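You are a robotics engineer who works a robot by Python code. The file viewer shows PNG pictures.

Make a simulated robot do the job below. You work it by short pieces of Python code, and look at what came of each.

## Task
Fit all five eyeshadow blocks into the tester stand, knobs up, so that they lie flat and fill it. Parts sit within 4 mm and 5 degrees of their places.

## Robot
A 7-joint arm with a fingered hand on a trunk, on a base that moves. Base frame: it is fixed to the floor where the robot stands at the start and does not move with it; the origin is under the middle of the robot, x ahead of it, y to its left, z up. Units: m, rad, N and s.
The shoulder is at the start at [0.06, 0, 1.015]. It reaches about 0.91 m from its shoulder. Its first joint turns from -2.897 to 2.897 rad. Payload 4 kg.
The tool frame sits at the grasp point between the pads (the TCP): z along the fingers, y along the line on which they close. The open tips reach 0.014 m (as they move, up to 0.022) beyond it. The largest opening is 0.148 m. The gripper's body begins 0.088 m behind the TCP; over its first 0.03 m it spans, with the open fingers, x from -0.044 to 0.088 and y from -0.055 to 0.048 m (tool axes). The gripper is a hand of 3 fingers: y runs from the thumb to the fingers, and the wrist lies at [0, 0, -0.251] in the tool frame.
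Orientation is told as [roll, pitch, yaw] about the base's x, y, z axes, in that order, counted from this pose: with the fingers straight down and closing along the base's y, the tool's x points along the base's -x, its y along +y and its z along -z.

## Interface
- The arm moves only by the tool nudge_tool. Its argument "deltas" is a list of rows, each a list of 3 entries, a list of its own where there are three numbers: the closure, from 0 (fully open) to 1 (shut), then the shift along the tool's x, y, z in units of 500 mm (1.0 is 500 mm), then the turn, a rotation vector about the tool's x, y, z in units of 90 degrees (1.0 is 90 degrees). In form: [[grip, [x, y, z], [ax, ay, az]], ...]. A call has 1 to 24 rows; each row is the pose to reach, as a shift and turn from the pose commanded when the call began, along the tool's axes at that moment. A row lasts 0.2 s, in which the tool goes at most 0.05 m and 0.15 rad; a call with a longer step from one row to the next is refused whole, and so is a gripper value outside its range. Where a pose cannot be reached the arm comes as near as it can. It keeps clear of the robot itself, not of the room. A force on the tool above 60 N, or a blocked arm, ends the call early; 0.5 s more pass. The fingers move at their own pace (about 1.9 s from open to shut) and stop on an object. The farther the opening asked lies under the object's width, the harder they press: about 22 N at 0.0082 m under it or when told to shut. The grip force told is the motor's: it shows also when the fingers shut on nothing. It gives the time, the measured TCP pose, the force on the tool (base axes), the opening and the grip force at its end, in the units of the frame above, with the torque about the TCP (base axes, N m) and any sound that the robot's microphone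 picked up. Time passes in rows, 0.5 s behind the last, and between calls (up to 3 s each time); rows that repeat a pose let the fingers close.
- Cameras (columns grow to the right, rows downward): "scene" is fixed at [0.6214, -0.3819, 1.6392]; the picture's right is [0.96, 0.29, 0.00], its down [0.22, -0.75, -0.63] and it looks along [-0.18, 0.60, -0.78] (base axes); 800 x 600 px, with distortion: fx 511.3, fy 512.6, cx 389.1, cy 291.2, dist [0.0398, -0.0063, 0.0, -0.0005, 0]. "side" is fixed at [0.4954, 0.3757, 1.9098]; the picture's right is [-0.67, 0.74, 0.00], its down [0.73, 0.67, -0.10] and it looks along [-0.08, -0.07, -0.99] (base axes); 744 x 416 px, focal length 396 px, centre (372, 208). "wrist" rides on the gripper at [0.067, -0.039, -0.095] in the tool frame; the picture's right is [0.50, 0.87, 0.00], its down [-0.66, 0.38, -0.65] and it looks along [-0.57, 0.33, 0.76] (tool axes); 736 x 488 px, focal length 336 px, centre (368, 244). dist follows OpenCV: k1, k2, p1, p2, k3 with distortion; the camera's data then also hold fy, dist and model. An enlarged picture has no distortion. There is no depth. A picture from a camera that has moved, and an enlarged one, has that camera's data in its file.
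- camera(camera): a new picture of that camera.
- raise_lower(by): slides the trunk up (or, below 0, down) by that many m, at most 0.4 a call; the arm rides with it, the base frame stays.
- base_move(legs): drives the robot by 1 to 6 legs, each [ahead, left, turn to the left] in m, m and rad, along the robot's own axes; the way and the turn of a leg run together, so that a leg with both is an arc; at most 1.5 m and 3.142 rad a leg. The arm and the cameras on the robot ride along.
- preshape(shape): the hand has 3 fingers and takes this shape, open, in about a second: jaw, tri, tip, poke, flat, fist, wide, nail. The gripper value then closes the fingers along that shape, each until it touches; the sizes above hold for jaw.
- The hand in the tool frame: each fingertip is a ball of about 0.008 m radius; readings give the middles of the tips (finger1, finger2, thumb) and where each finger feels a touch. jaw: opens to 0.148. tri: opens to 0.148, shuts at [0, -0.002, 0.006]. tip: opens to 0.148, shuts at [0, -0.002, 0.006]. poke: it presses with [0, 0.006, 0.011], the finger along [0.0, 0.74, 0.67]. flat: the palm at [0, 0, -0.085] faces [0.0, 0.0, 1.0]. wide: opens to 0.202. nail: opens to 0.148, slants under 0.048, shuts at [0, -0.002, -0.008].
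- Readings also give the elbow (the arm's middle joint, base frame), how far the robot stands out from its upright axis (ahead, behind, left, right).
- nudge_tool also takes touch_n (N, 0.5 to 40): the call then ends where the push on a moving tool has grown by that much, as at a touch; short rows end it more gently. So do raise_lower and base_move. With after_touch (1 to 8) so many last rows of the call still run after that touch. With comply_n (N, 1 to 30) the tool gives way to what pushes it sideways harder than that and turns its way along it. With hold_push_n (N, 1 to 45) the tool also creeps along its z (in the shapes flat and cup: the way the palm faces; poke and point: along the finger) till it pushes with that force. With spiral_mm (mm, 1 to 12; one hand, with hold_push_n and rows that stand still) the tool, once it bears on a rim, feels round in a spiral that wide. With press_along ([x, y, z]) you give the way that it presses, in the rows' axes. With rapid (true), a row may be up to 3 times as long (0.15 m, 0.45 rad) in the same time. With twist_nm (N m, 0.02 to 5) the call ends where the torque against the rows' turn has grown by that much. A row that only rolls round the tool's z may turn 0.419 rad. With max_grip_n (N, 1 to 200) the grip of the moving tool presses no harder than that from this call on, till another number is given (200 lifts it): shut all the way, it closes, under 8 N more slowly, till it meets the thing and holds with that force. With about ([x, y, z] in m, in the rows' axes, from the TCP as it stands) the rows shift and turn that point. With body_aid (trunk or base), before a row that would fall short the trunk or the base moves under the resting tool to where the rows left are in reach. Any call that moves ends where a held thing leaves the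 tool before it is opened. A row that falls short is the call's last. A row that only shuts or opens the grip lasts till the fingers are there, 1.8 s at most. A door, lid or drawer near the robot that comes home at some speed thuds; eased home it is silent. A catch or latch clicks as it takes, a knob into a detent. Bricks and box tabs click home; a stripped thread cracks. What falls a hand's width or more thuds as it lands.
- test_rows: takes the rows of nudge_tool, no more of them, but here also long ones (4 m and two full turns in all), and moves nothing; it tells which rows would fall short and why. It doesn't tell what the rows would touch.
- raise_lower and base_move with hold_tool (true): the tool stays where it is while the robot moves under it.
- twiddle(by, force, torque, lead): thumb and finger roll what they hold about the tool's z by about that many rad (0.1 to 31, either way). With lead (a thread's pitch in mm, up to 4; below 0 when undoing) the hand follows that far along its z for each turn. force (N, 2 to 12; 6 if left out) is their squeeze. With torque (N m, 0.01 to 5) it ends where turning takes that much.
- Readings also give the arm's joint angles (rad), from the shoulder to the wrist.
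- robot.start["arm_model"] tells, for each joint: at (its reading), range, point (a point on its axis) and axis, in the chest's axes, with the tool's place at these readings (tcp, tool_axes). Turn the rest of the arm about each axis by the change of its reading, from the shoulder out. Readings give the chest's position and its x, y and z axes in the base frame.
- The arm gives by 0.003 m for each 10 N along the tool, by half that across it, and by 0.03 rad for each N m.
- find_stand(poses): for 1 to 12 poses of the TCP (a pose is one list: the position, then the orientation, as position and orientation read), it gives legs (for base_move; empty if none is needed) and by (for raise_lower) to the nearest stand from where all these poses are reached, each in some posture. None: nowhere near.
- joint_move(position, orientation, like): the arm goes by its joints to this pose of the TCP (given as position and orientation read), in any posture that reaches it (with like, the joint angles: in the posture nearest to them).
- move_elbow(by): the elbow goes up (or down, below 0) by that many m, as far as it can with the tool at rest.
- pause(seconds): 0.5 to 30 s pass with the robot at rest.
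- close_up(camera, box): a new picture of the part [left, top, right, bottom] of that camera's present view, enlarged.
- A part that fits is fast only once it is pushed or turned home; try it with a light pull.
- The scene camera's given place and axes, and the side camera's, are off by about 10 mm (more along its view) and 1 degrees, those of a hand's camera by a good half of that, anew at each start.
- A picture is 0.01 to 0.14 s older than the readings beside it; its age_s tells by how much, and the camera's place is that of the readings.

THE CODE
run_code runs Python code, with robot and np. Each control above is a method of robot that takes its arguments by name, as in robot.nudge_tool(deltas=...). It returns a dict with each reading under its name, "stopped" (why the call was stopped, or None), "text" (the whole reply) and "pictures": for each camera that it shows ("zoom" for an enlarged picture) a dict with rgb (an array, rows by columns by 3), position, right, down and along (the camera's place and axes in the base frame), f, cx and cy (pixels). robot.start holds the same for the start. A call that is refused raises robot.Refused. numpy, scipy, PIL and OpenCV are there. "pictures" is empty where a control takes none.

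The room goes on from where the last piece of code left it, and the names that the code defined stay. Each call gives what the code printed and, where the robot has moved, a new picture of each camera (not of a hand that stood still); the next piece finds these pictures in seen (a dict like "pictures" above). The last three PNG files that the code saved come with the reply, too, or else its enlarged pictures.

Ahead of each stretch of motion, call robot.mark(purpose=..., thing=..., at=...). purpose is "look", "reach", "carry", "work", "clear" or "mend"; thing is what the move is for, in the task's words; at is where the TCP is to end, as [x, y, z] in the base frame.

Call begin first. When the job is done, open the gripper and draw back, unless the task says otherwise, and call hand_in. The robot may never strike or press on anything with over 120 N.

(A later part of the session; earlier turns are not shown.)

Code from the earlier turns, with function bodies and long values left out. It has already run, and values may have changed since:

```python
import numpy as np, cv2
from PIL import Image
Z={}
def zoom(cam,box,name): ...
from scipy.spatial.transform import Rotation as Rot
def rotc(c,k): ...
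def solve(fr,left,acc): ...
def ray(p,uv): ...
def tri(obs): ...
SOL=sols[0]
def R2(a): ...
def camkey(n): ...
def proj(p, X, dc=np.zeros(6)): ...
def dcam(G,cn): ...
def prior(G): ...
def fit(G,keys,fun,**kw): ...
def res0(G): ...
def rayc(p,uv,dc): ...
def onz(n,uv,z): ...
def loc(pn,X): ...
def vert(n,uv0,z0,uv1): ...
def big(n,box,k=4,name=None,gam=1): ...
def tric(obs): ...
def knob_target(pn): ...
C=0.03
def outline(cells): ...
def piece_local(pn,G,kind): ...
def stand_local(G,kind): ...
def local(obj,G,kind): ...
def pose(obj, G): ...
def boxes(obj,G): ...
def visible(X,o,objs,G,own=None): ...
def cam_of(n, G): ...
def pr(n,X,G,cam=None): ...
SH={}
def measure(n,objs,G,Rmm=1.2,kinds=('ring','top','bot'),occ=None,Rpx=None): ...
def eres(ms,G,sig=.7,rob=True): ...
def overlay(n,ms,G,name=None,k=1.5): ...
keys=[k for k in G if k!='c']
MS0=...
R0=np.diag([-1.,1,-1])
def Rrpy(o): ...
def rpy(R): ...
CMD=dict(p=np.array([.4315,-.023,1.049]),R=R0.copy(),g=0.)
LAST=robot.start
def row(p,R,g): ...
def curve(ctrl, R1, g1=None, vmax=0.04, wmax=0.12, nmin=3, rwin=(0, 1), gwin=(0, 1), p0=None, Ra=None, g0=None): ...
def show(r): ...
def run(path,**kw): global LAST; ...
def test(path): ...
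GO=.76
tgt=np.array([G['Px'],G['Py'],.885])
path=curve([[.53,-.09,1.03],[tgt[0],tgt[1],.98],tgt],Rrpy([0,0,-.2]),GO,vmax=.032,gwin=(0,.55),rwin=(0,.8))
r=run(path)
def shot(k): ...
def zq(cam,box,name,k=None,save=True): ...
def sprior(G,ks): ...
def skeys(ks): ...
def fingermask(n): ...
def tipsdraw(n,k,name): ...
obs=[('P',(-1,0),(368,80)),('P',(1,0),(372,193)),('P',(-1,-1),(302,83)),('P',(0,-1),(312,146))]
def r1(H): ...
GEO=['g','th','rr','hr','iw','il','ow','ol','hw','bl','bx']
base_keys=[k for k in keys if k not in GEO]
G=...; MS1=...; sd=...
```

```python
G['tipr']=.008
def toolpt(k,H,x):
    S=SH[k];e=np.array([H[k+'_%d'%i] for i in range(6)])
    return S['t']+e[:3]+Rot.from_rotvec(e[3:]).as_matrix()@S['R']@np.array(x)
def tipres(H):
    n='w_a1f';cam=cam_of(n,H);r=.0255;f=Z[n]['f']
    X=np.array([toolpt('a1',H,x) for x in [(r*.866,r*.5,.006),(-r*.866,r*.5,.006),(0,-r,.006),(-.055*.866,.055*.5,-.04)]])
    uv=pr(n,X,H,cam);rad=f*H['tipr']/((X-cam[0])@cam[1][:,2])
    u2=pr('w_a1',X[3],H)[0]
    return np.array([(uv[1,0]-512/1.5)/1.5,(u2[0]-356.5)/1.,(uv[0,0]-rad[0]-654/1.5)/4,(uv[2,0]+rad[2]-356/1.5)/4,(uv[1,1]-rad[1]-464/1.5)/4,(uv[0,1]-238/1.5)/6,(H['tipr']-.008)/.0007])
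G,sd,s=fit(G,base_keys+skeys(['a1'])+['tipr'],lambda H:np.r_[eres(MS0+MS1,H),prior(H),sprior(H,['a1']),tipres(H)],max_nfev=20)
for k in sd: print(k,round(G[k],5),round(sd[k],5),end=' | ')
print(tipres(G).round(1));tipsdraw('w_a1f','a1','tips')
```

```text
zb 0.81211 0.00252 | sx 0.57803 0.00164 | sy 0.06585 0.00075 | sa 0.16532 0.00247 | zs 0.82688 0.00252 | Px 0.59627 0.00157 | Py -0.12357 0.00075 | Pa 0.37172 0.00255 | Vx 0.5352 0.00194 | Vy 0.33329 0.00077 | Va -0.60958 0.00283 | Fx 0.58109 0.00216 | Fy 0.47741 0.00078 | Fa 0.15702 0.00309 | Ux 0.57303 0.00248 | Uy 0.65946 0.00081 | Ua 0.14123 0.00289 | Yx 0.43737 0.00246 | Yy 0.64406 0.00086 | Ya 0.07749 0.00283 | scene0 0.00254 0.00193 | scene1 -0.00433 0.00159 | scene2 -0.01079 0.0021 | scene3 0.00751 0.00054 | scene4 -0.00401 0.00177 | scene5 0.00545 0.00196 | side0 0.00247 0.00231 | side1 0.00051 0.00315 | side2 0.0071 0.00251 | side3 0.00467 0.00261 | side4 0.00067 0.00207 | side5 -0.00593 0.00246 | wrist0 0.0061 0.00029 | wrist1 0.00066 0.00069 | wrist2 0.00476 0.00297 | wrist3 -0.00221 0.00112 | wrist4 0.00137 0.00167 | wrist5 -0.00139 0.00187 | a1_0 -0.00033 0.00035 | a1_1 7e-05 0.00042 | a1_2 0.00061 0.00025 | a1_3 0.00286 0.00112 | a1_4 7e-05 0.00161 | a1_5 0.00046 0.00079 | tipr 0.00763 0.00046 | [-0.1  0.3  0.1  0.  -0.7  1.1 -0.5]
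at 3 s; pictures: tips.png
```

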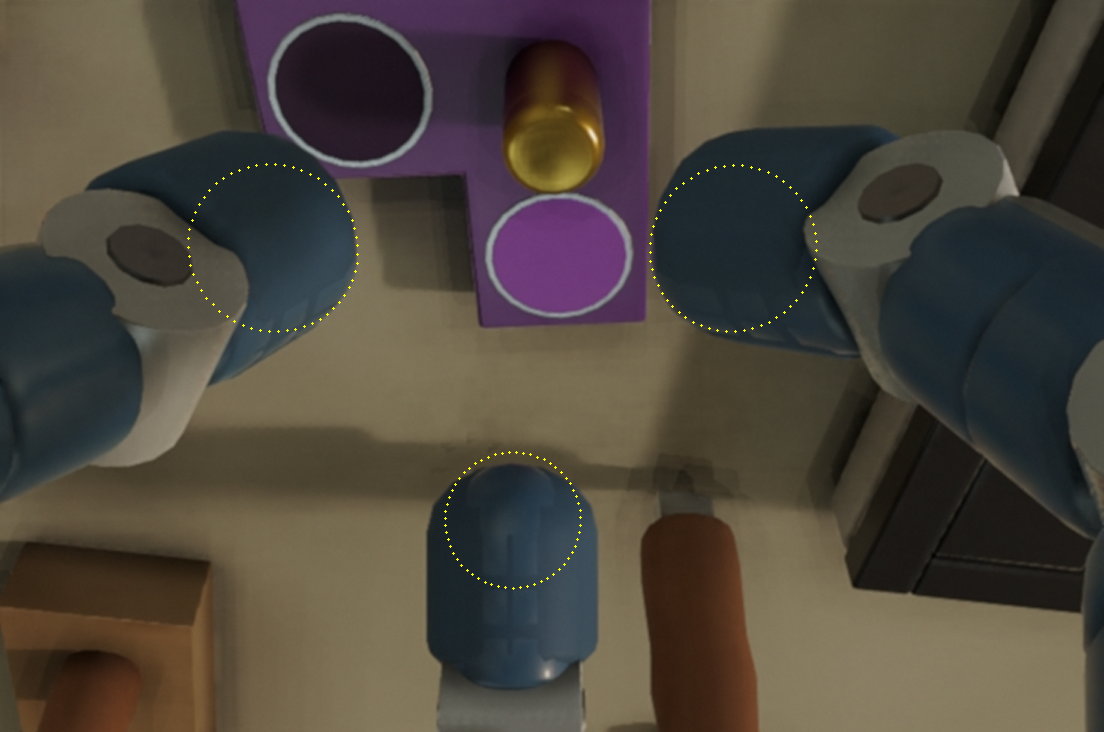

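```python
tgt=np.array([G['Px'],G['Py'],.830])
path=curve([[tgt[0],tgt[1],.865],tgt],CMD['R'],GO,vmax=.018)
path+=[(tgt,CMD['R'],g) for g in (GO,.85,1.,1.)]
print(len(path))
robot.mark(purpose='reach',thing='purple eyeshadow block',at=tgt.tolist())
r=run(path);print(r['text'])
shot('a2')
zq('wrist',[200,60,520,330],'w_a2','a2')
zq('scene',[360,440,490,560],'s_a2')
zq('side',[150,110,260,190],'d_a2')
```

```text
9
stopped None | pos [0.5962, -0.1231, 0.8305] ori [0.002, 0.002, -0.199] | F [-0.6, 0.1, -0.6] T [0.03, 0.01, -0.03] | open 0.0186 grip 22.2
   meas-cmd mm [-0.1  0.5  0.5] mrad [2.4 1.6 1. ] tips [[0.0099, 0.0057, 0.0024], [-0.01, 0.0062, 0.0028], [0.0003, -0.0114, 0.003]]
clock: 6.3
position: [0.5962, -0.1231, 0.8305]
orientation: [0.002, 0.002, -0.199]
contact_force: [-0.6, 0.1, -0.6]
mean force: [-0.13, -0.06, 0.08]
torque: [0.03, 0.01, -0.03]
opening: 0.0186
grasp_force: 22.2
shape: jaw
fingertips: [[0.0099, 0.0057, 0.0024], [-0.01, 0.0062, 0.0028], [0.0003, -0.0114, 0.003]]
touch: [[0.0058, 0.0029, 0.0038], [-0.0062, 0.0038, 0.0029], [-0.0004, -0.0066, 0.0022]]
joint angles: [0.206, 0.773, -0.033, 1.389, 0.03, 0.981, -1.618]
elbow: [0.3141, -0.0555, 1.2324]
joints allow a turn about the tool's z of: [5.236, -1.92]
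trunk travel left (down, up): [-0.45, 0.14]
robot x, y, heading: [0.0017, 0.0011, 0.001]
stands out: [0.654, 0.285, 0.339, 0.261]
chest position: [0.0005, 0.0007, 1.0141]
chest axes: [[1.0, 0.0, -0.0001], [0.0, 1.0, 0.0], [0.0001, 0.0, 1.0]]
at 6 s; pictures: scene, wrist, side, w_a2.png, s_a2.png, d_a2.png
```

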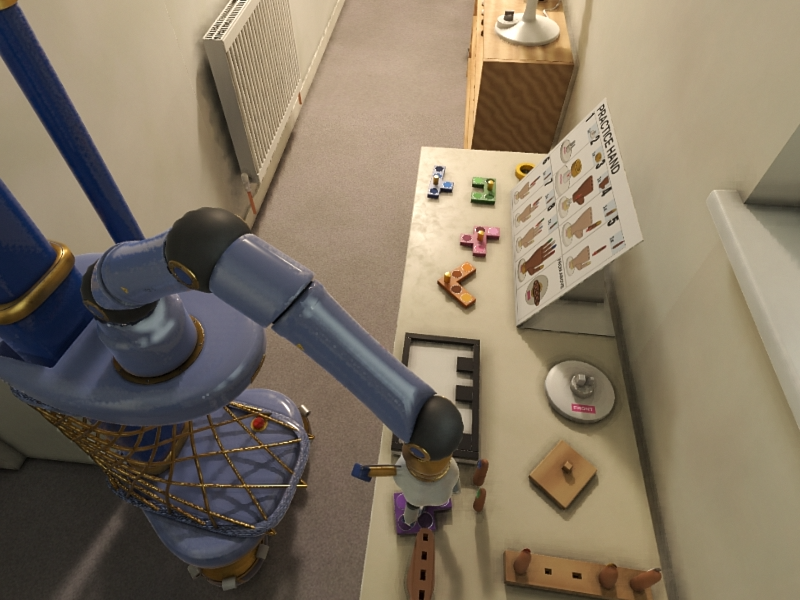

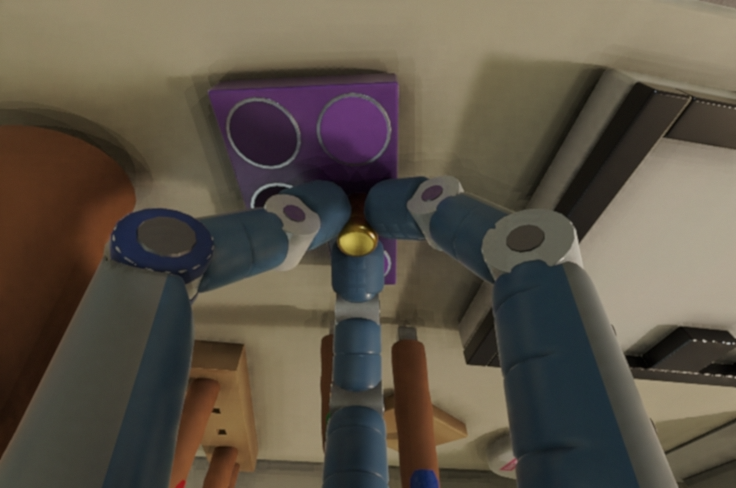

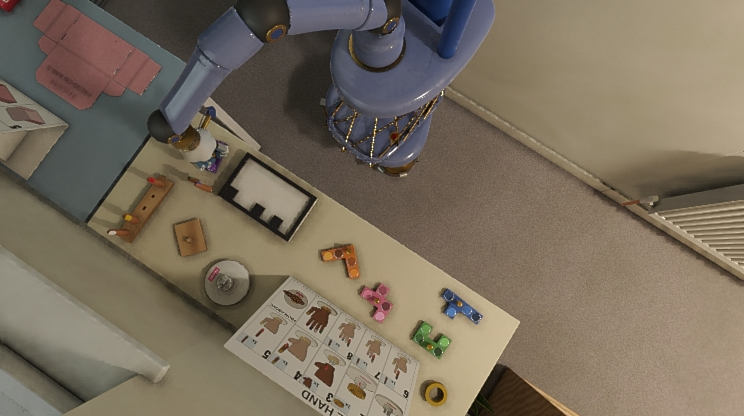

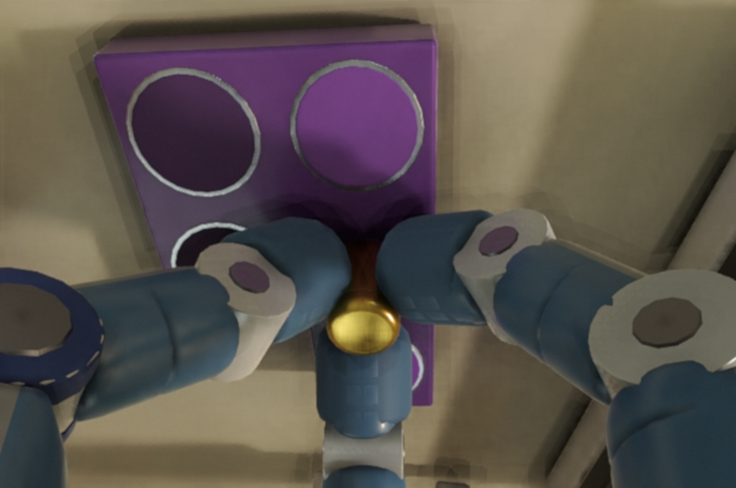

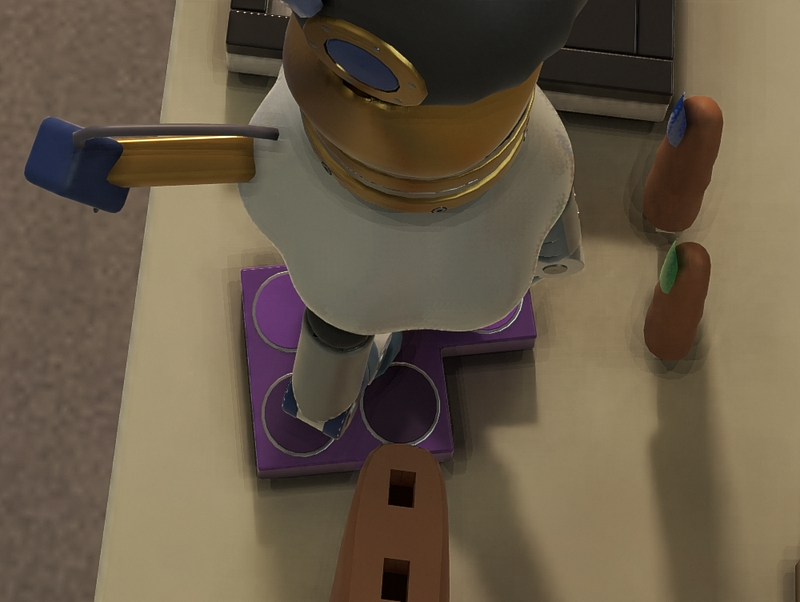

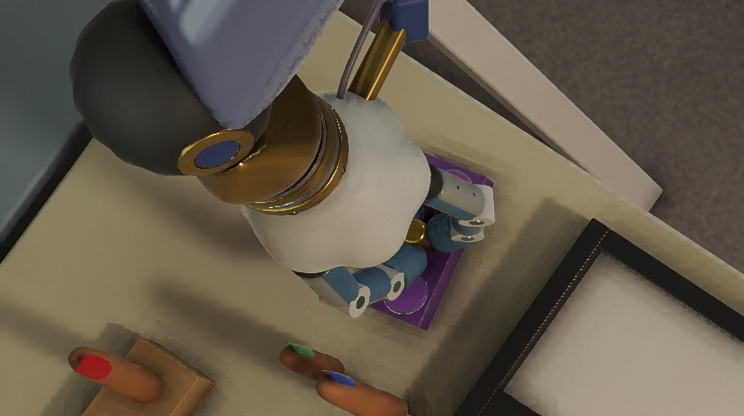

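```python
POLY_SHUT=[[(0,488),(0,430),(100,258),(106,222),(140,203),(205,212),(260,205),(270,190),(310,176),(340,180),(352,192),(366,192),(378,176),(425,173),(455,174),(468,192),(512,208),(560,205),(584,230),(586,262),(690,488),(505,488),(492,285),(440,250),(420,240),(385,240),(388,300),(392,488),(320,488),(328,250),(305,260),(288,274),(196,300),(185,420),(160,488)]]
POLY_OPEN=[[(0,488),(0,400),(42,258),(52,210),(110,192),(160,202),(218,188),(226,170),(275,153),(305,160),(318,190),(308,215),(275,232),(262,255),(235,260),(166,290),(165,488)],[(325,488),(330,262),(358,250),(388,262),(390,488)],[(520,488),(520,275),(455,226),(410,220),(395,190),(410,155),(470,150),(500,158),(508,176),(550,196),(605,198),(630,225),(632,262),(700,488)]]
def setmask(n,polys):
    p=Z[n];m=np.zeros(p['rgb'].shape[:2],np.uint8)
    for pl in polys:
        q=(np.array(pl,float)-[368,244])/336.2*p['f']+[p['cx'],p['cy']]
        cv2.fillPoly(m,[q.astype(np.int32)],1)
    p['mask']=m>0
def handmask(n,k):
    # rough hand and wrist as balls, for the fixed cameras
    p=Z[n];S=SH[k];m=np.zeros(p['rgb'].shape[:2],np.uint8);o,Rc=cam_of(n,G);B=[]
    for z in np.linspace(-.095,-.125,3):
        for a in np.radians([30,150,270]):B.append(((.028*np.cos(a),.028*np.sin(a),z),.021))
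        B.append(((0,0,z),.041))
    B+=[((0,0,z),.037) for z in np.linspace(-.14,-.251,7)]
    B+=[((.067*u,-.039*u,-.105),.010 if u<1 else .017) for u in np.linspace(.5,1.08,7)]
    for t in S['tips']:
        d=np.r_[t[:2],0];r0=np.linalg.norm(d);d/=r0
        for u in np.linspace(0,1,7):
            B.append((d*(r0+(.043+.4*(r0-.011)-r0)*u)+[0,0,.004-.04*u],.0125));B.append((d*(.043+.4*(r0-.011)*(1-u)-.011*u)+[0,0,-.036-.055*u],.0125))
    for x,r in B:
        X=S['t']+S['R']@np.array(x);q=pr(n,X,G)[0];cv2.circle(m,(int(q[0]),int(q[1])),int(p['f']*r/((X-o)@Rc[:,2])),1,-1)
    p['mask']=m>0
setmask('w_a2',POLY_SHUT);handmask('s_a2','a2');handmask('d_a2','a2')
Z['w_a2f']=seen['wrist'];Z['w_a2f']['shot']='a2';setmask('w_a2f',POLY_SHUT)
zq('wrist',[450,40,736,400],'w_a2s','a2',False);setmask('w_a2s',POLY_SHUT)
for n in ('s_a2','d_a2'):Z[n].pop('shot',None)
def newobj(ob,R,t):
    a=np.arctan2(R[1,0],R[0,0]);rv=Rot.from_matrix(R@Rot.from_rotvec([0,0,-a]).as_matrix()).as_rotvec()
    G.update({ob+'x':t[0],ob+'y':t[1],ob+'z':t[2],ob+'a':a,ob+'u':rv[0],ob+'v':rv[1]})
    return [ob+c for c in 'xyzauv']
k2=newobj('P2',*pose('P',G))
for Rm in (2.5,1.2,.8):
    m2=measure('w_a2',['P2'],G,Rmm=Rm)+measure('s_a2',['P2'],G,Rmm=Rm)+measure('d_a2',['P2'],G,Rmm=Rm)+measure('w_a2s',['s'],G,Rmm=Rm)
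    G,sd,s=fit(G,k2+skeys(['a2']),lambda H:np.r_[eres(m2,H),sprior(H,['a2'])],max_nfev=20)
for k in sd: print(k,round(G[k],5),round(sd[k],5),end=' | ')
print()
for m in m2:
    e=eres([m],G,rob=False);print(m['n'],m['ob'],m['kind'],len(e),np.median(e).round(2),np.median(abs(e)).round(2))
overlay('w_a2',m2,G);overlay('s_a2',m2,G);overlay('w_a2s',m2,G)
```

```text
P2x 0.59637 7e-05 | P2y -0.12208 9e-05 | P2z 0.81379 0.00025 | P2a 0.37216 0.00174 | P2u 0.01721 0.0055 | P2v -0.01112 0.00618 | a2_0 0.00087 0.0001 | a2_1 -0.00144 0.0001 | a2_2 -0.00051 0.00022 | a2_3 0.00041 0.00125 | a2_4 -0.00038 0.00166 | a2_5 -0.00041 0.00109 | 
w_a2 P2 ring 107 0.18 0.31
w_a2 P2 top 22 -0.55 0.6
w_a2 P2 bot 11 -0.16 0.25
s_a2 P2 ring 96 -0.35 0.37
s_a2 P2 top 12 -0.18 0.37
s_a2 P2 bot 13 0.67 0.67
d_a2 P2 ring 30 -0.26 0.26
d_a2 P2 top 6 -0.23 0.23
d_a2 P2 bot 12 0.17 0.21
w_a2s s top 25 -0.45 0.45
w_a2s s bot 35 -0.54 0.58
at 6 s; pictures: ov_w_a2.png, ov_s_a2.png, ov_w_a2s.png
```

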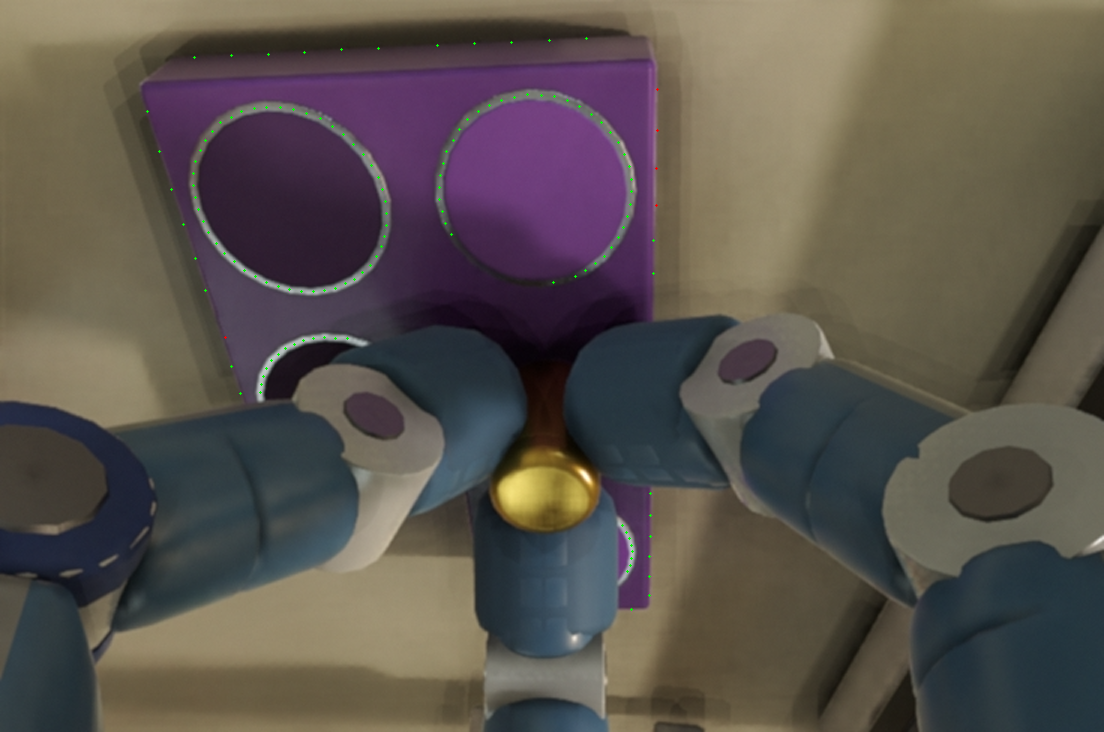

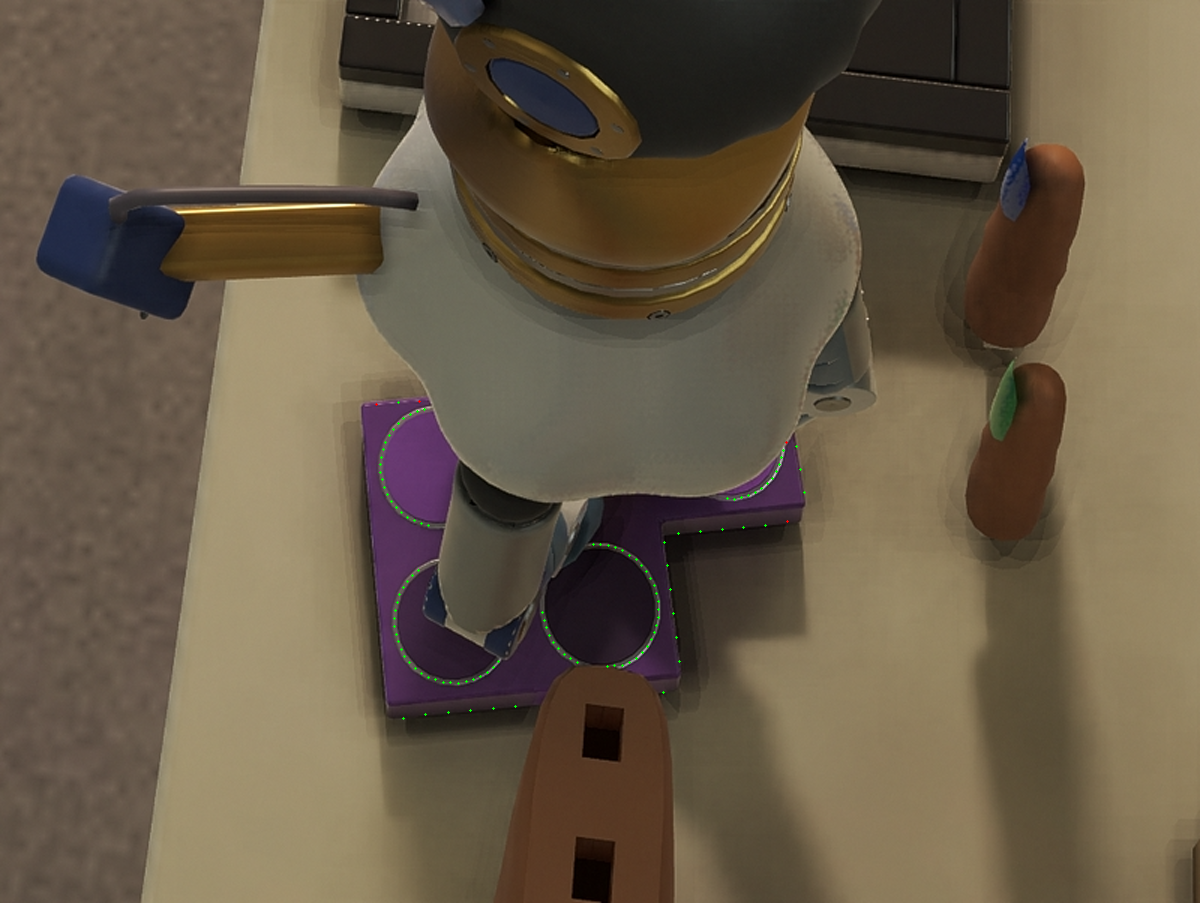

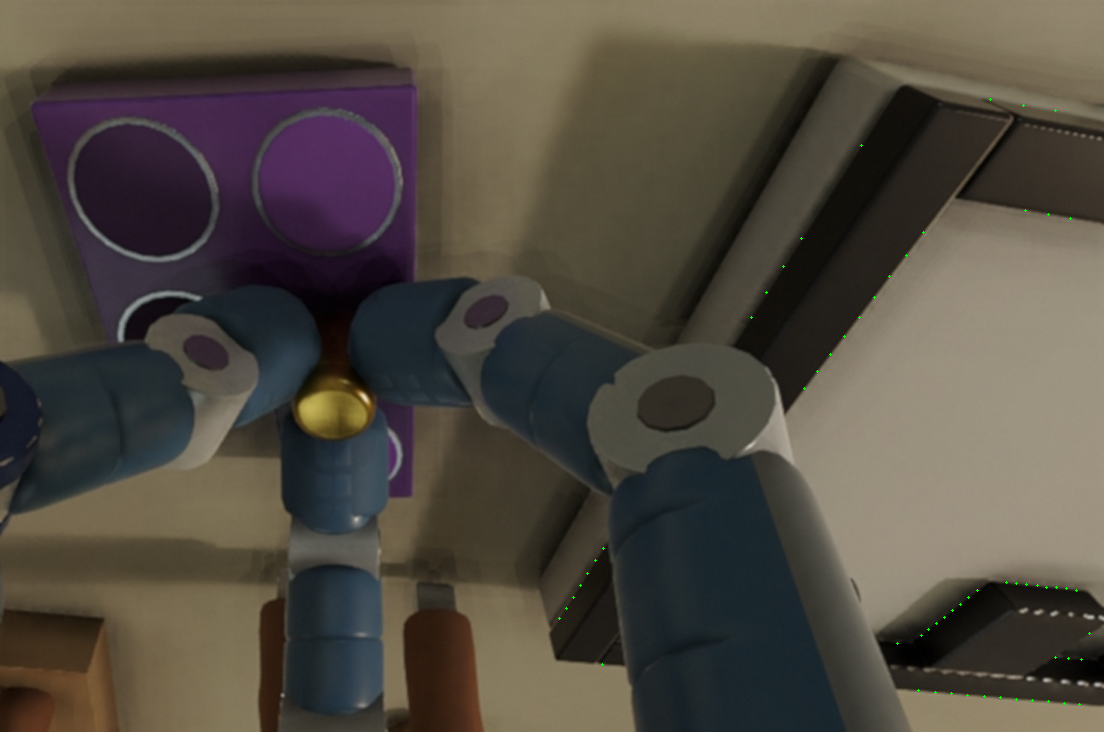

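```python
SH['a0']=dict(t=np.array(robot.start['position']),R=Rrpy(robot.start['orientation']),cmd=np.array([.4315,-.023,1.049]),cmdR=R0.copy(),tips=np.array(robot.start['fingertips']))
for n,k in [('w0','a0'),('w_stand','a0'),('w_a1','a1'),('w_a1p','a1'),('w_a2f','a2'),('w_a2','a2'),('w_a2s','a2')]:
    p=Z[n];S=SH[k];Rc=np.stack([p['right'],p['down'],p['along']],1)
    print(n,((p['position']-S['t'])@S['R']).round(4),((p['position']-S['cmd'])@S['cmdR']).round(4),Rot.from_matrix(S['R'].T@Rc).as_rotvec().round(4),Rot.from_matrix(S['cmdR'].T@Rc).as_rotvec().round(4))
AM=robot.start['arm_model']
def fk(q):
    p=np.array(AM['tcp']);R=np.array(AM['tool_axes']).T
    for i in range(6,-1,-1):
        a=np.array(AM['axis'][i]);Ri=Rot.from_rotvec(a/np.linalg.norm(a)*(q[i]-AM['at'][i])).as_matrix();c=np.array(AM['point'][i])
        p=c+Ri@(p-c);R=Ri@R
    return p,R
for q in [robot.start['joint angles'],[0.211, 0.707, -0.042, 1.323, 0.031, 1.112, -1.628],LAST['joint angles']]:
    p,R=fk(q);print((p+[0,0,1.0141]).round(4),rpy(R).round(4))
```

```text
w0 [ 0.0662 -0.0403 -0.096 ] [ 0.0663 -0.04   -0.0963] [-0.646  -0.3704  1.0011] [-0.6455 -0.3721  1.0015]
w_stand [ 0.0662 -0.0403 -0.096 ] [ 0.0663 -0.04   -0.0963] [-0.646  -0.3704  1.0011] [-0.6455 -0.3721  1.0015]
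w_a1 [ 0.0658 -0.0405 -0.0945] [ 0.0659 -0.0405 -0.0955] [-0.6449 -0.3751  0.9996] [-0.6458 -0.3721  0.9997]
w_a1p [ 0.0658 -0.0405 -0.0945] [ 0.0659 -0.0405 -0.0955] [-0.6449 -0.3751  0.9996] [-0.6458 -0.3721  0.9997]
w_a2f [ 0.0676 -0.0396 -0.0954] [ 0.0676 -0.0394 -0.096 ] [-0.6462 -0.3726  0.9998] [-0.647  -0.3695  0.9999]
w_a2 [ 0.0676 -0.0396 -0.0954] [ 0.0676 -0.0394 -0.096 ] [-0.6462 -0.3726  0.9998] [-0.647  -0.3695  0.9999]
w_a2s [ 0.0676 -0.0396 -0.0954] [ 0.0676 -0.0394 -0.096 ] [-0.6462 -0.3726  0.9998] [-0.647  -0.3695  0.9999]
[ 0.4314 -0.0233  1.0489] [-0.0011  0.0004  0.0007]
[ 0.5971 -0.1296  0.8854] [ 0.0005 -0.0003 -0.1995]
[ 0.5958 -0.1233  0.8293] [ 0.0019  0.0008 -0.1991]
at 6 s; pictures: none, as the robot has not moved
```

```python
MT=np.array([.0666,-.0400,-.0959]);MR=Rot.from_rotvec([-.6461,-.3712,1.0004]).as_matrix()
def tie(n,k):
    p=Z[n];S=SH[k];p['shot']=k;p['position']=S['t']+S['R']@MT;Rc=S['R']@MR
    p['right'],p['down'],p['along']=Rc.T;p['_R']=Rc
def shot(k,cmd=True):
    t,R=(CMD['p'].copy(),CMD['R'].copy()) if cmd else (np.array(LAST['position']),Rrpy(LAST['orientation']))
    SH[k]=dict(t=t,R=R,tips=np.array(LAST['fingertips']),tm=np.array(LAST['position']),Rm=Rrpy(LAST['orientation']))
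    for i in range(6):G[k+'_%d'%i]=0.
for k in ('a0','a1','a2'):
    S=SH[k];S['tm']=S['t'];S['Rm']=S['R'];S['t']=S['cmd'];S['R']=S['cmdR']
    for i in range(6):G[k+'_%d'%i]=0.
for n in list(Z):
    if n[0]=='w': tie(n,Z[n].get('shot','a0'))
def zq(cam,box,name,k=None,save=False,polys=None):
    p=robot.close_up(camera=cam,box=[int(b) for b in box])['pictures']['zoom'];Z[name]=p
    if k and cam=='wrist':
        tie(name,k)
        if polys:setmask(name,polys)
    elif k:handmask(name,k)
    if save:Image.fromarray(p['rgb']).save(name+'.png')
    return p
def sprior(G,ks):
    return np.concatenate([np.array([G[k+'_%d'%i] for i in range(6)])/np.array([.0003]*3+[.001]*3) for k in ks])
def handpose(k,H):
    S=SH[k];e=np.array([H[k+'_%d'%i] for i in range(6)])
    return Rot.from_rotvec(e[3:]).as_matrix()@S['R'],S['t']+e[:3]
def inhand(ob,k,H):
    R,t=pose(ob,H);Rh,th=handpose(k,H);return Rh.T@R,Rh.T@(t-th)
def knobres(ob,k,H):
    R,t=inhand(ob,k,H);ax=R[:,2];q=t+ax*(.003-t[2])/ax[2];return q[:2]/.0004
ALLM=MS0+MS1+m2;SHOTS=['a0','a1','a2'];HELD=[('P2','a2')]
def allres(H): return np.concatenate([eres(ALLM,H),prior(H),sprior(H,SHOTS),tipres(H)]+[knobres(o,k,H) for o,k in HELD])
G,sd,s=fit(G,base_keys+skeys(SHOTS)+['tipr']+k2,allres,max_nfev=30)
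for k in sd: print(k,round(G[k],5),round(sd[k],5),end=' | ')
print();print(tipres(G).round(1),knobres('P2','a2',G))
R,t=inhand('P2','a2',G);print(t.round(4),Rot.from_matrix(R0@R).as_euler('xyz').round(4))
```

```text
zb 0.81209 0.00115 | sx 0.57794 0.00055 | sy 0.06508 0.00029 | sa 0.1648 0.00207 | zs 0.82689 0.00116 | Px 0.59608 0.00043 | Py -0.12431 0.00029 | Pa 0.37108 0.00217 | Vx 0.53523 0.00098 | Vy 0.33254 0.00034 | Va -0.61009 0.00249 | Fx 0.5812 0.00125 | Fy 0.47664 0.00036 | Fa 0.15659 0.00279 | Ux 0.57323 0.0016 | Uy 0.65872 0.00042 | Ua 0.14072 0.00256 | Yx 0.43757 0.00158 | Yy 0.64337 0.00051 | Ya 0.07701 0.00249 | scene0 0.0019 0.00112 | scene1 -0.00363 0.00093 | scene2 -0.01102 0.00096 | scene3 0.00766 0.00053 | scene4 -0.00358 0.00153 | scene5 0.00575 0.00167 | side0 0.00202 0.00226 | side1 -0.00043 0.00281 | side2 0.00721 0.00132 | side3 0.00421 0.00254 | side4 0.00059 0.00203 | side5 -0.00544 0.00205 | wrist0 0.00483 0.00026 | wrist1 0.00011 0.00066 | wrist2 0.00443 0.00102 | wrist3 -0.00366 0.00116 | wrist4 0.00161 0.00148 | wrist5 -0.00072 0.00167 | a0_0 0.0 0.00025 | a0_1 -2e-05 0.00027 | a0_2 4e-05 0.00023 | a0_3 -0.00041 0.00081 | a0_4 -5e-05 0.00091 | a0_5 -0.0007 0.00073 | a1_0 0.00012 0.0002 | a1_1 -1e-05 0.00021 | a1_2 0.00022 0.00021 | a1_3 0.00062 0.00079 | a1_4 -0.00016 0.00093 | a1_5 0.00037 0.00073 | a2_0 -0.00012 0.00021 | a2_1 2e-05 0.00021 | a2_2 -0.00026 0.00022 | a2_3 -0.0001 0.00087 | a2_4 3e-05 0.00095 | a2_5 0.00023 0.00083 | tipr 0.00748 0.00038 | P2x 0.5962 0.00043 | P2y -0.12291 0.00029 | P2z 0.81396 0.00116 | P2a 0.37193 0.00262 | P2u 0.01636 0.00541 | P2v -0.0096 0.00622 | 
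[ 0.1  0.9  0.1  0.2 -0.7  1.2 -0.7] [0.39924524 1.0299229 ]
[0.0001 0.0006 0.0158] [ 0.0118 -0.015   0.5716]
at 6 s; pictures: none, as the robot has not moved
```

```python
def slot(pn,H,dz=0,off=(0,0)):
    # pose of the block's top at its place; dz above the seated height
    o,k=SOL[pn];Rs,ts=pose('s',H)
    t=ts+Rs@np.array([(o[0]-1.5)*C+off[0],(o[1]-3)*C+off[1],.004+dz])
    return Rs@Rot.from_rotvec([0,0,k*np.pi/2]).as_matrix(),t
def hand_for(Rd,td,Rih,tih):
    R=Rd@Rih.T;return R,td-R@tih
Rih,tih=inhand('P2','a2',G)
Rh,th=hand_for(*slot('P',G,.013),Rih,tih)
print(th,rpy(Rh))
p0=CMD['p']
path=curve([p0+[0,0,.06],p0+[-.04,.02,.075],[th[0]-.015,th[1]-.06,.905],th+[0,0,.04],th],Rh,1.,vmax=.03,rwin=(.2,.9))
print(len(path));print(np.array([q[0] for q in path]).round(3));test(path)
robot.mark(purpose='carry',thing='purple eyeshadow block',at=(th-[0,0,.013]).tolist())
r=run(path)
```

```text
[0.57799182 0.15592583 0.8596699 ] [-0.01804417  0.00617337 -0.40696336]
16
[[ 0.596 -0.124  0.833]
 [ 0.596 -0.123  0.842]
 [ 0.593 -0.12   0.857]
 [ 0.587 -0.107  0.874]
 [ 0.58  -0.083  0.886]
 [ 0.575 -0.054  0.893]
 [ 0.572 -0.025  0.896]
 [ 0.57   0.005  0.898]
 [ 0.569  0.035  0.899]
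 [ 0.57   0.065  0.898]
 [ 0.571  0.094  0.895]
 [ 0.573  0.122  0.89 ]
 [ 0.576  0.142  0.882]
 [ 0.577  0.153  0.872]
 [ 0.578  0.156  0.863]
 [ 0.578  0.156  0.86 ]]
every row is in reach
fingertips at the last pose, as now bent (base frame): [[0.571, 0.165, 0.857], [0.589, 0.157, 0.857], [0.573, 0.145, 0.857]]
stopped None | pos [0.5779, 0.1562, 0.8608] ori [-0.018, 0.006, -0.411] | F [0.2, -0.9, 2.2] T [0.03, 0.04, 0.0] | open 0.0101 grip 21.7
   meas-cmd mm [-0.1  0.3  1.1] mrad [-0.  -0.2 -4. ] tips [[-0.0059, 0.0159, -0.002], [-0.0107, -0.0077, -0.0012], [0.0005, -0.0044, 0.0009]]
at 10 s; pictures: scene, wrist, side
```

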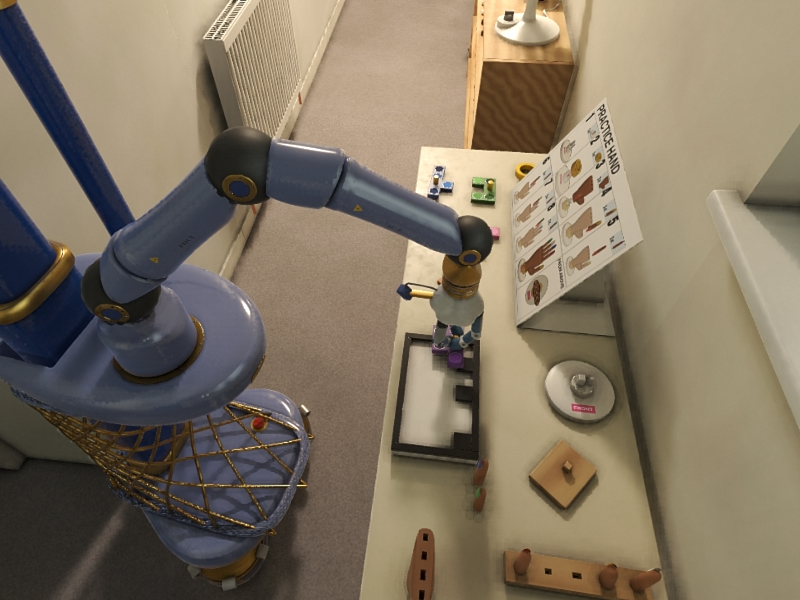

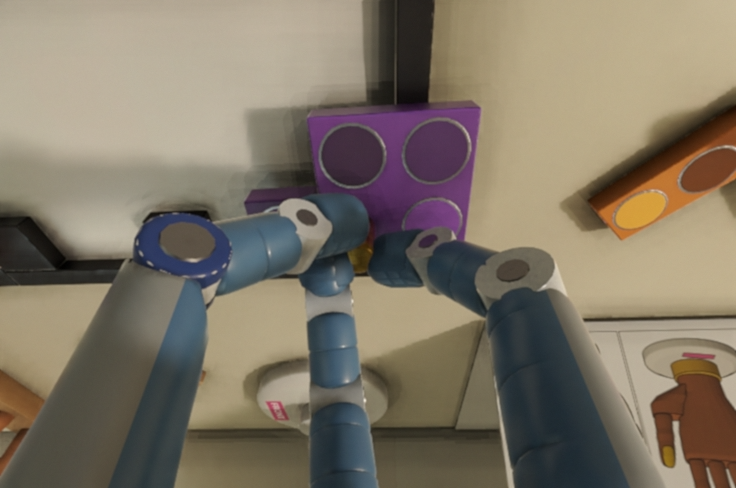

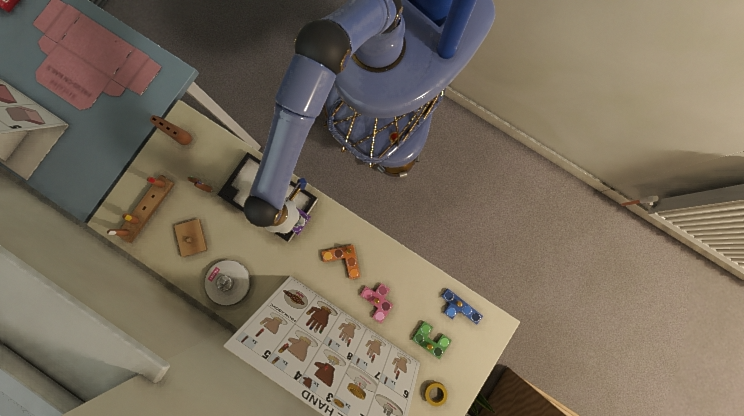

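```python
print(r['text'])
shot('a3')
Z['w_a3f']=seen['wrist'];tie('w_a3f','a3')
zq('wrist',[220,80,520,320],'w_a3','a3',True)
zq('scene',[395,300,515,390],'s_a3','a3',True)
zq('side',[235,175,345,255],'d_a3','a3',True)
```

```text
clock: 10.0
position: [0.5779, 0.1562, 0.8608]
orientation: [-0.018, 0.006, -0.411]
contact_force: [0.2, -0.9, 2.2]
torque: [0.03, 0.04, 0.0]
opening: 0.0101
grasp_force: 21.7
shape: jaw
fingertips: [[-0.0059, 0.0159, -0.002], [-0.0107, -0.0077, -0.0012], [0.0005, -0.0044, 0.0009]]
touch: [[-0.0068, 0.0103, 0.0011], [-0.0111, -0.0017, -0.0031], [-0.0038, -0.0011, 0.0003]]
joint angles: [-0.323, 0.716, -0.04, 1.393, 0.019, 1.051, -0.878]
elbow: [0.2951, 0.0766, 1.2449]
joints allow a turn about the tool's z of: [4.363, -2.618]
trunk travel left (down, up): [-0.45, 0.14]
robot x, y, heading: [0.0017, 0.0011, 0.001]
stands out: [0.635, 0.285, 0.339, 0.261]
chest position: [0.0004, 0.0008, 1.0143]
chest axes: [[1.0, 0.0, 0.0], [0.0, 1.0, -0.0001], [0.0, 0.0001, 1.0]]
at 10 s; pictures: w_a3.png, s_a3.png, d_a3.png
```

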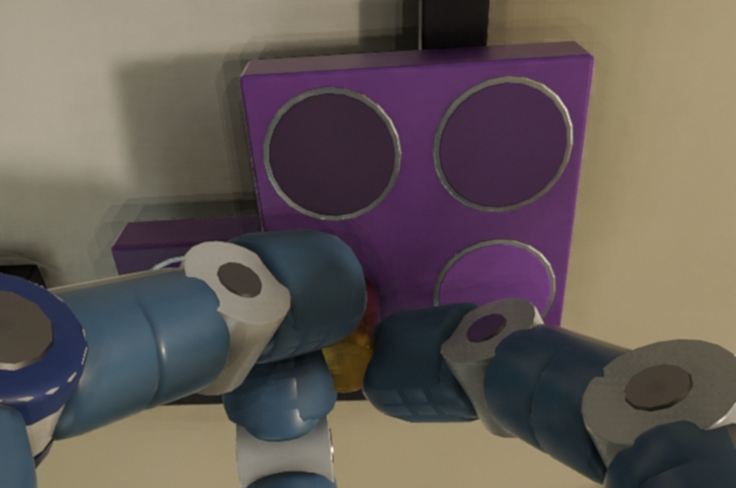

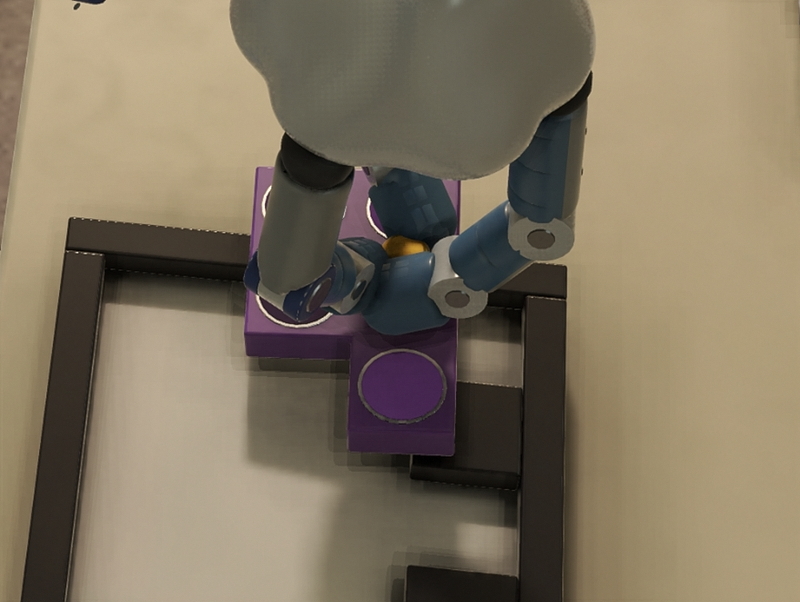

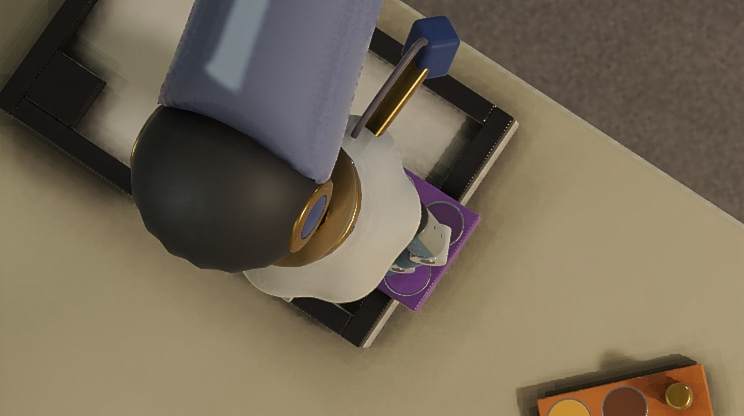

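```python
POLY_A3=[[(0,488),(0,470),(120,258),(135,222),(190,208),(275,207),(300,192),(350,190),(372,215),(372,232),(440,222),(465,240),(545,245),(560,280),(665,488),(500,488),(485,320),(430,292),(375,285),(356,290),(380,488),(305,488),(300,285),(215,300),(175,488)]]
setmask('w_a3',POLY_A3);setmask('w_a3f',POLY_A3)
Rs,ts=slot('P',G,.008)
k3=newobj('P3',Rs@Rot.from_rotvec([0,0,-1.6]).as_matrix(),ts)
obs=[('w_a3',(0,-1),(332,153)),('w_a3',(-1,-1),(503,144)),('w_a3',(-1,0),(494,296)),('s_a3',(1,0),(402,386)),('d_a3',(-1,-1),(441,224)),('d_a3',(-1,0),(408,273))]
def rr(H):
    R,t=pose('P3',H);return np.concatenate([pr(n,R@np.array([c[0]*C,c[1]*C,H['hr']])+t,H)[0]-uv for n,c,uv in obs])
G,sd,s=fit(G,k3,rr);print(s.fun.round(1))
for Rm in (1.5,.8):
    m3=sum([measure(n,['P3','s'],G,Rmm=Rm) for n in ('w_a3','s_a3','d_a3')],[])+measure('w_a3f',['s'],G,Rmm=Rm,occ=['P3'])
    G,sd,s=fit(G,k3+skeys(['a3']),lambda H:np.r_[eres(m3,H),sprior(H,['a3'])],max_nfev=20)
for k in sd: print(k,round(G[k],5),round(sd[k],5),end=' | ')
print()
def rep(ms):
    for m in ms:
        e=eres([m],G,rob=False);print(m['n'],m['ob'],m['kind'],len(e),np.median(e).round(2),np.median(abs(e)).round(2),end=' ; ')
    print()
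rep(m3)
def instand(ob,H):
    R,t=pose(ob,H);Rs,ts=pose('s',H);return Rs.T@R,Rs.T@(t-ts)
R,t=instand('P3',G);print('in stand',t.round(4),Rot.from_matrix(R).as_euler('xyz').round(3))
for c in [(-44.5,14.5),(44.5,14.5),(44.5,-14.5),(14.5,-14.5),(14.5,-44.5),(-44.5,-44.5),(-6,-12)]:
    print(c,((R@np.array([c[0],c[1],-11.4]))+t*1000).round(1))
print(inhand('P3','a3',G)[1])
overlay('w_a3',m3,G);overlay('s_a3',m3,G)
```

```text
[ 0.7  0.5 -0.7  0.1  1.1 -0.6 -0.6  0.2 -1.   0.3 -1.5 -1.2]
P3x 0.58836 8e-05 | P3y 0.15752 0.00012 | P3z 0.84333 0.00019 | P3a -1.39468 0.00203 | P3u -0.00424 0.00504 | P3v -0.08809 0.00588 | a3_0 -0.00021 0.00012 | a3_1 0.00048 0.00012 | a3_2 0.00027 0.0002 | a3_3 -0.00018 0.00092 | a3_4 -4e-05 0.00096 | a3_5 -0.00035 0.00087 | 
w_a3 P3 ring 124 -0.11 0.38 ; w_a3 P3 top 17 1.81 1.81 ; w_a3 P3 bot 15 0.5 0.5 ; w_a3 s top 1 1.52 1.52 ; s_a3 P3 ring 56 -0.23 0.32 ; s_a3 P3 top 12 -0.04 0.25 ; s_a3 P3 bot 12 -0.1 0.36 ; s_a3 s top 62 -0.01 0.12 ; s_a3 s bot 14 -0.07 0.32 ; d_a3 P3 ring 49 -0.3 0.3 ; d_a3 P3 top 10 -0.39 0.54 ; d_a3 P3 bot 11 0.11 0.17 ; d_a3 s top 39 0.29 0.32 ; d_a3 s bot 26 -0.07 0.09 ; w_a3f s top 15 0.15 0.15 ; w_a3f s bot 20 -0.22 0.27 ; 
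in stand [0.0254 0.0895 0.0164] [ 0.086 -0.02  -1.56 ]
(-44.5, 14.5) [ 40.4 133.9   5.5]
(44.5, 14.5) [41.3 45.   7.2]
(44.5, -14.5) [12.5 44.6  4.7]
(14.5, -14.5) [12.1 74.6  4.1]
(14.5, -44.5) [-17.7  74.2   1.5]
(-44.5, -44.5) [-18.4 133.2   0.4]
(-6, -12) [14.4 95.1  3.9]
[-0.00936992  0.00551897  0.01646406]
at 10 s; pictures: ov_w_a3.png, ov_s_a3.png
```

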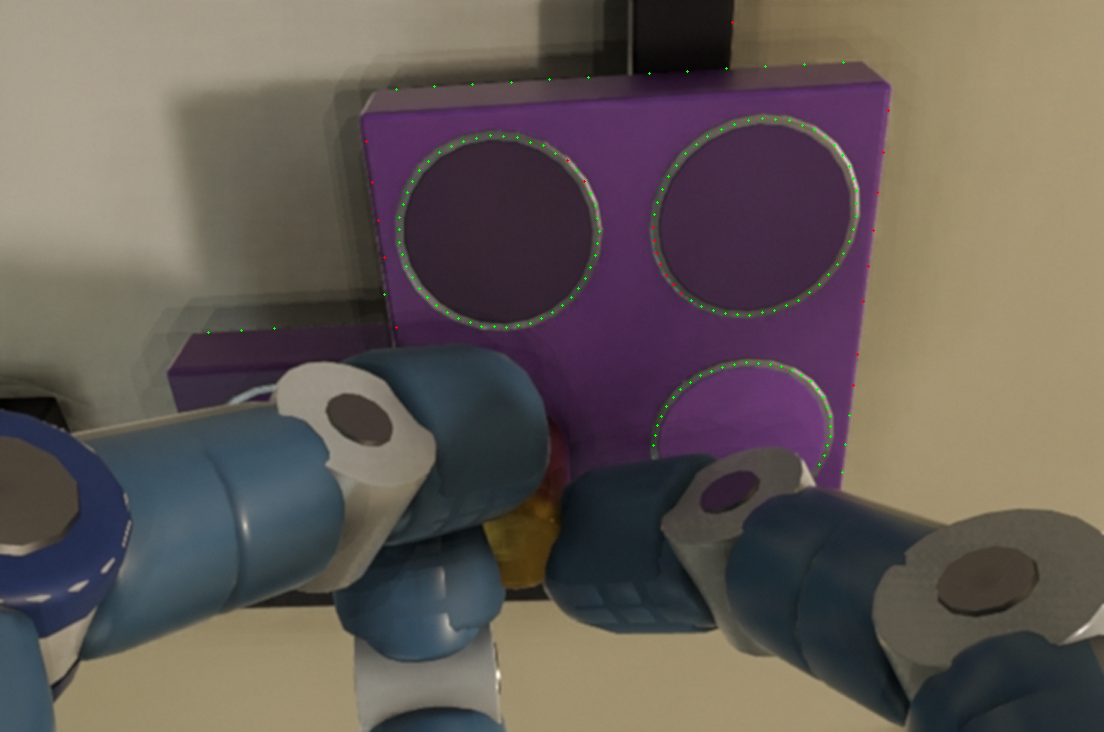

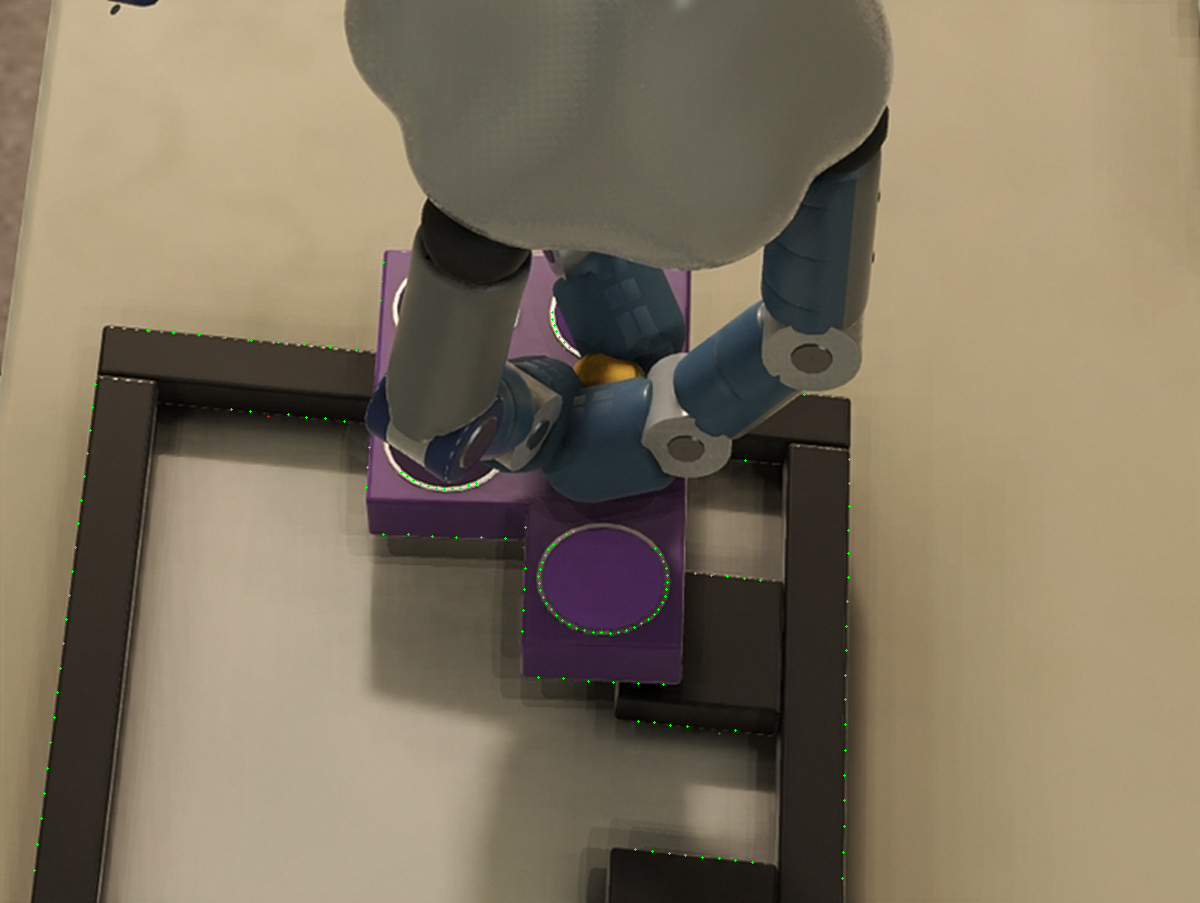

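```python
p1=CMD['p']-[0,0,.004]
robot.mark(purpose='mend',thing='purple eyeshadow block',at=p1.tolist())
R=CMD['R']
path=[(CMD['p']-[0,0,.002],R,1.),(p1,R,1.),(p1,R,1.),(p1,R,.68),(p1,R,.68)]
r=run(path);print(r['text'])
shot('a4')
Z['w_a4f']=seen['wrist'];tie('w_a4f','a4')
zq('wrist',[220,80,520,320],'w_a4','a4',True)
zq('scene',[395,300,515,390],'s_a4','a4',True)
zq('side',[235,175,345,255],'d_a4','a4',True)
```

```text
stopped None | pos [0.5775, 0.1562, 0.8554] ori [-0.018, 0.004, -0.411] | F [-0.3, 0.2, 0.5] T [-0.01, -0.01, 0.03] | open 0.0477 grip 0.1
   meas-cmd mm [-0.5  0.3 -0.3] mrad [-0.8 -2.  -4. ] tips [[0.0281, 0.0164, 0.0057], [-0.0278, 0.0155, 0.0059], [0.0002, -0.031, 0.0053]]
clock: 12.1
position: [0.5775, 0.1562, 0.8554]
orientation: [-0.018, 0.004, -0.411]
contact_force: [-0.3, 0.2, 0.5]
mean force: [0.03, 0.03, 0.98]
torque: [-0.01, -0.01, 0.03]
opening: 0.0477
grasp_force: 0.1
shape: jaw
fingertips: [[0.0281, 0.0164, 0.0057], [-0.0278, 0.0155, 0.0059], [0.0002, -0.031, 0.0053]]
joint angles: [-0.325, 0.721, -0.04, 1.396, 0.019, 1.038, -0.878]
elbow: [0.2971, 0.0764, 1.2472]
joints allow a turn about the tool's z of: [4.363, -2.618]
trunk travel left (down, up): [-0.45, 0.14]
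robot x, y, heading: [0.0017, 0.0011, 0.001]
stands out: [0.65, 0.285, 0.339, 0.261]
chest position: [0.0005, 0.0008, 1.0143]
chest axes: [[1.0, 0.0, -0.0001], [0.0, 1.0, -0.0001], [0.0001, 0.0001, 1.0]]
at 12 s; pictures: scene, wrist, side, w_a4.png, s_a4.png, d_a4.png
```

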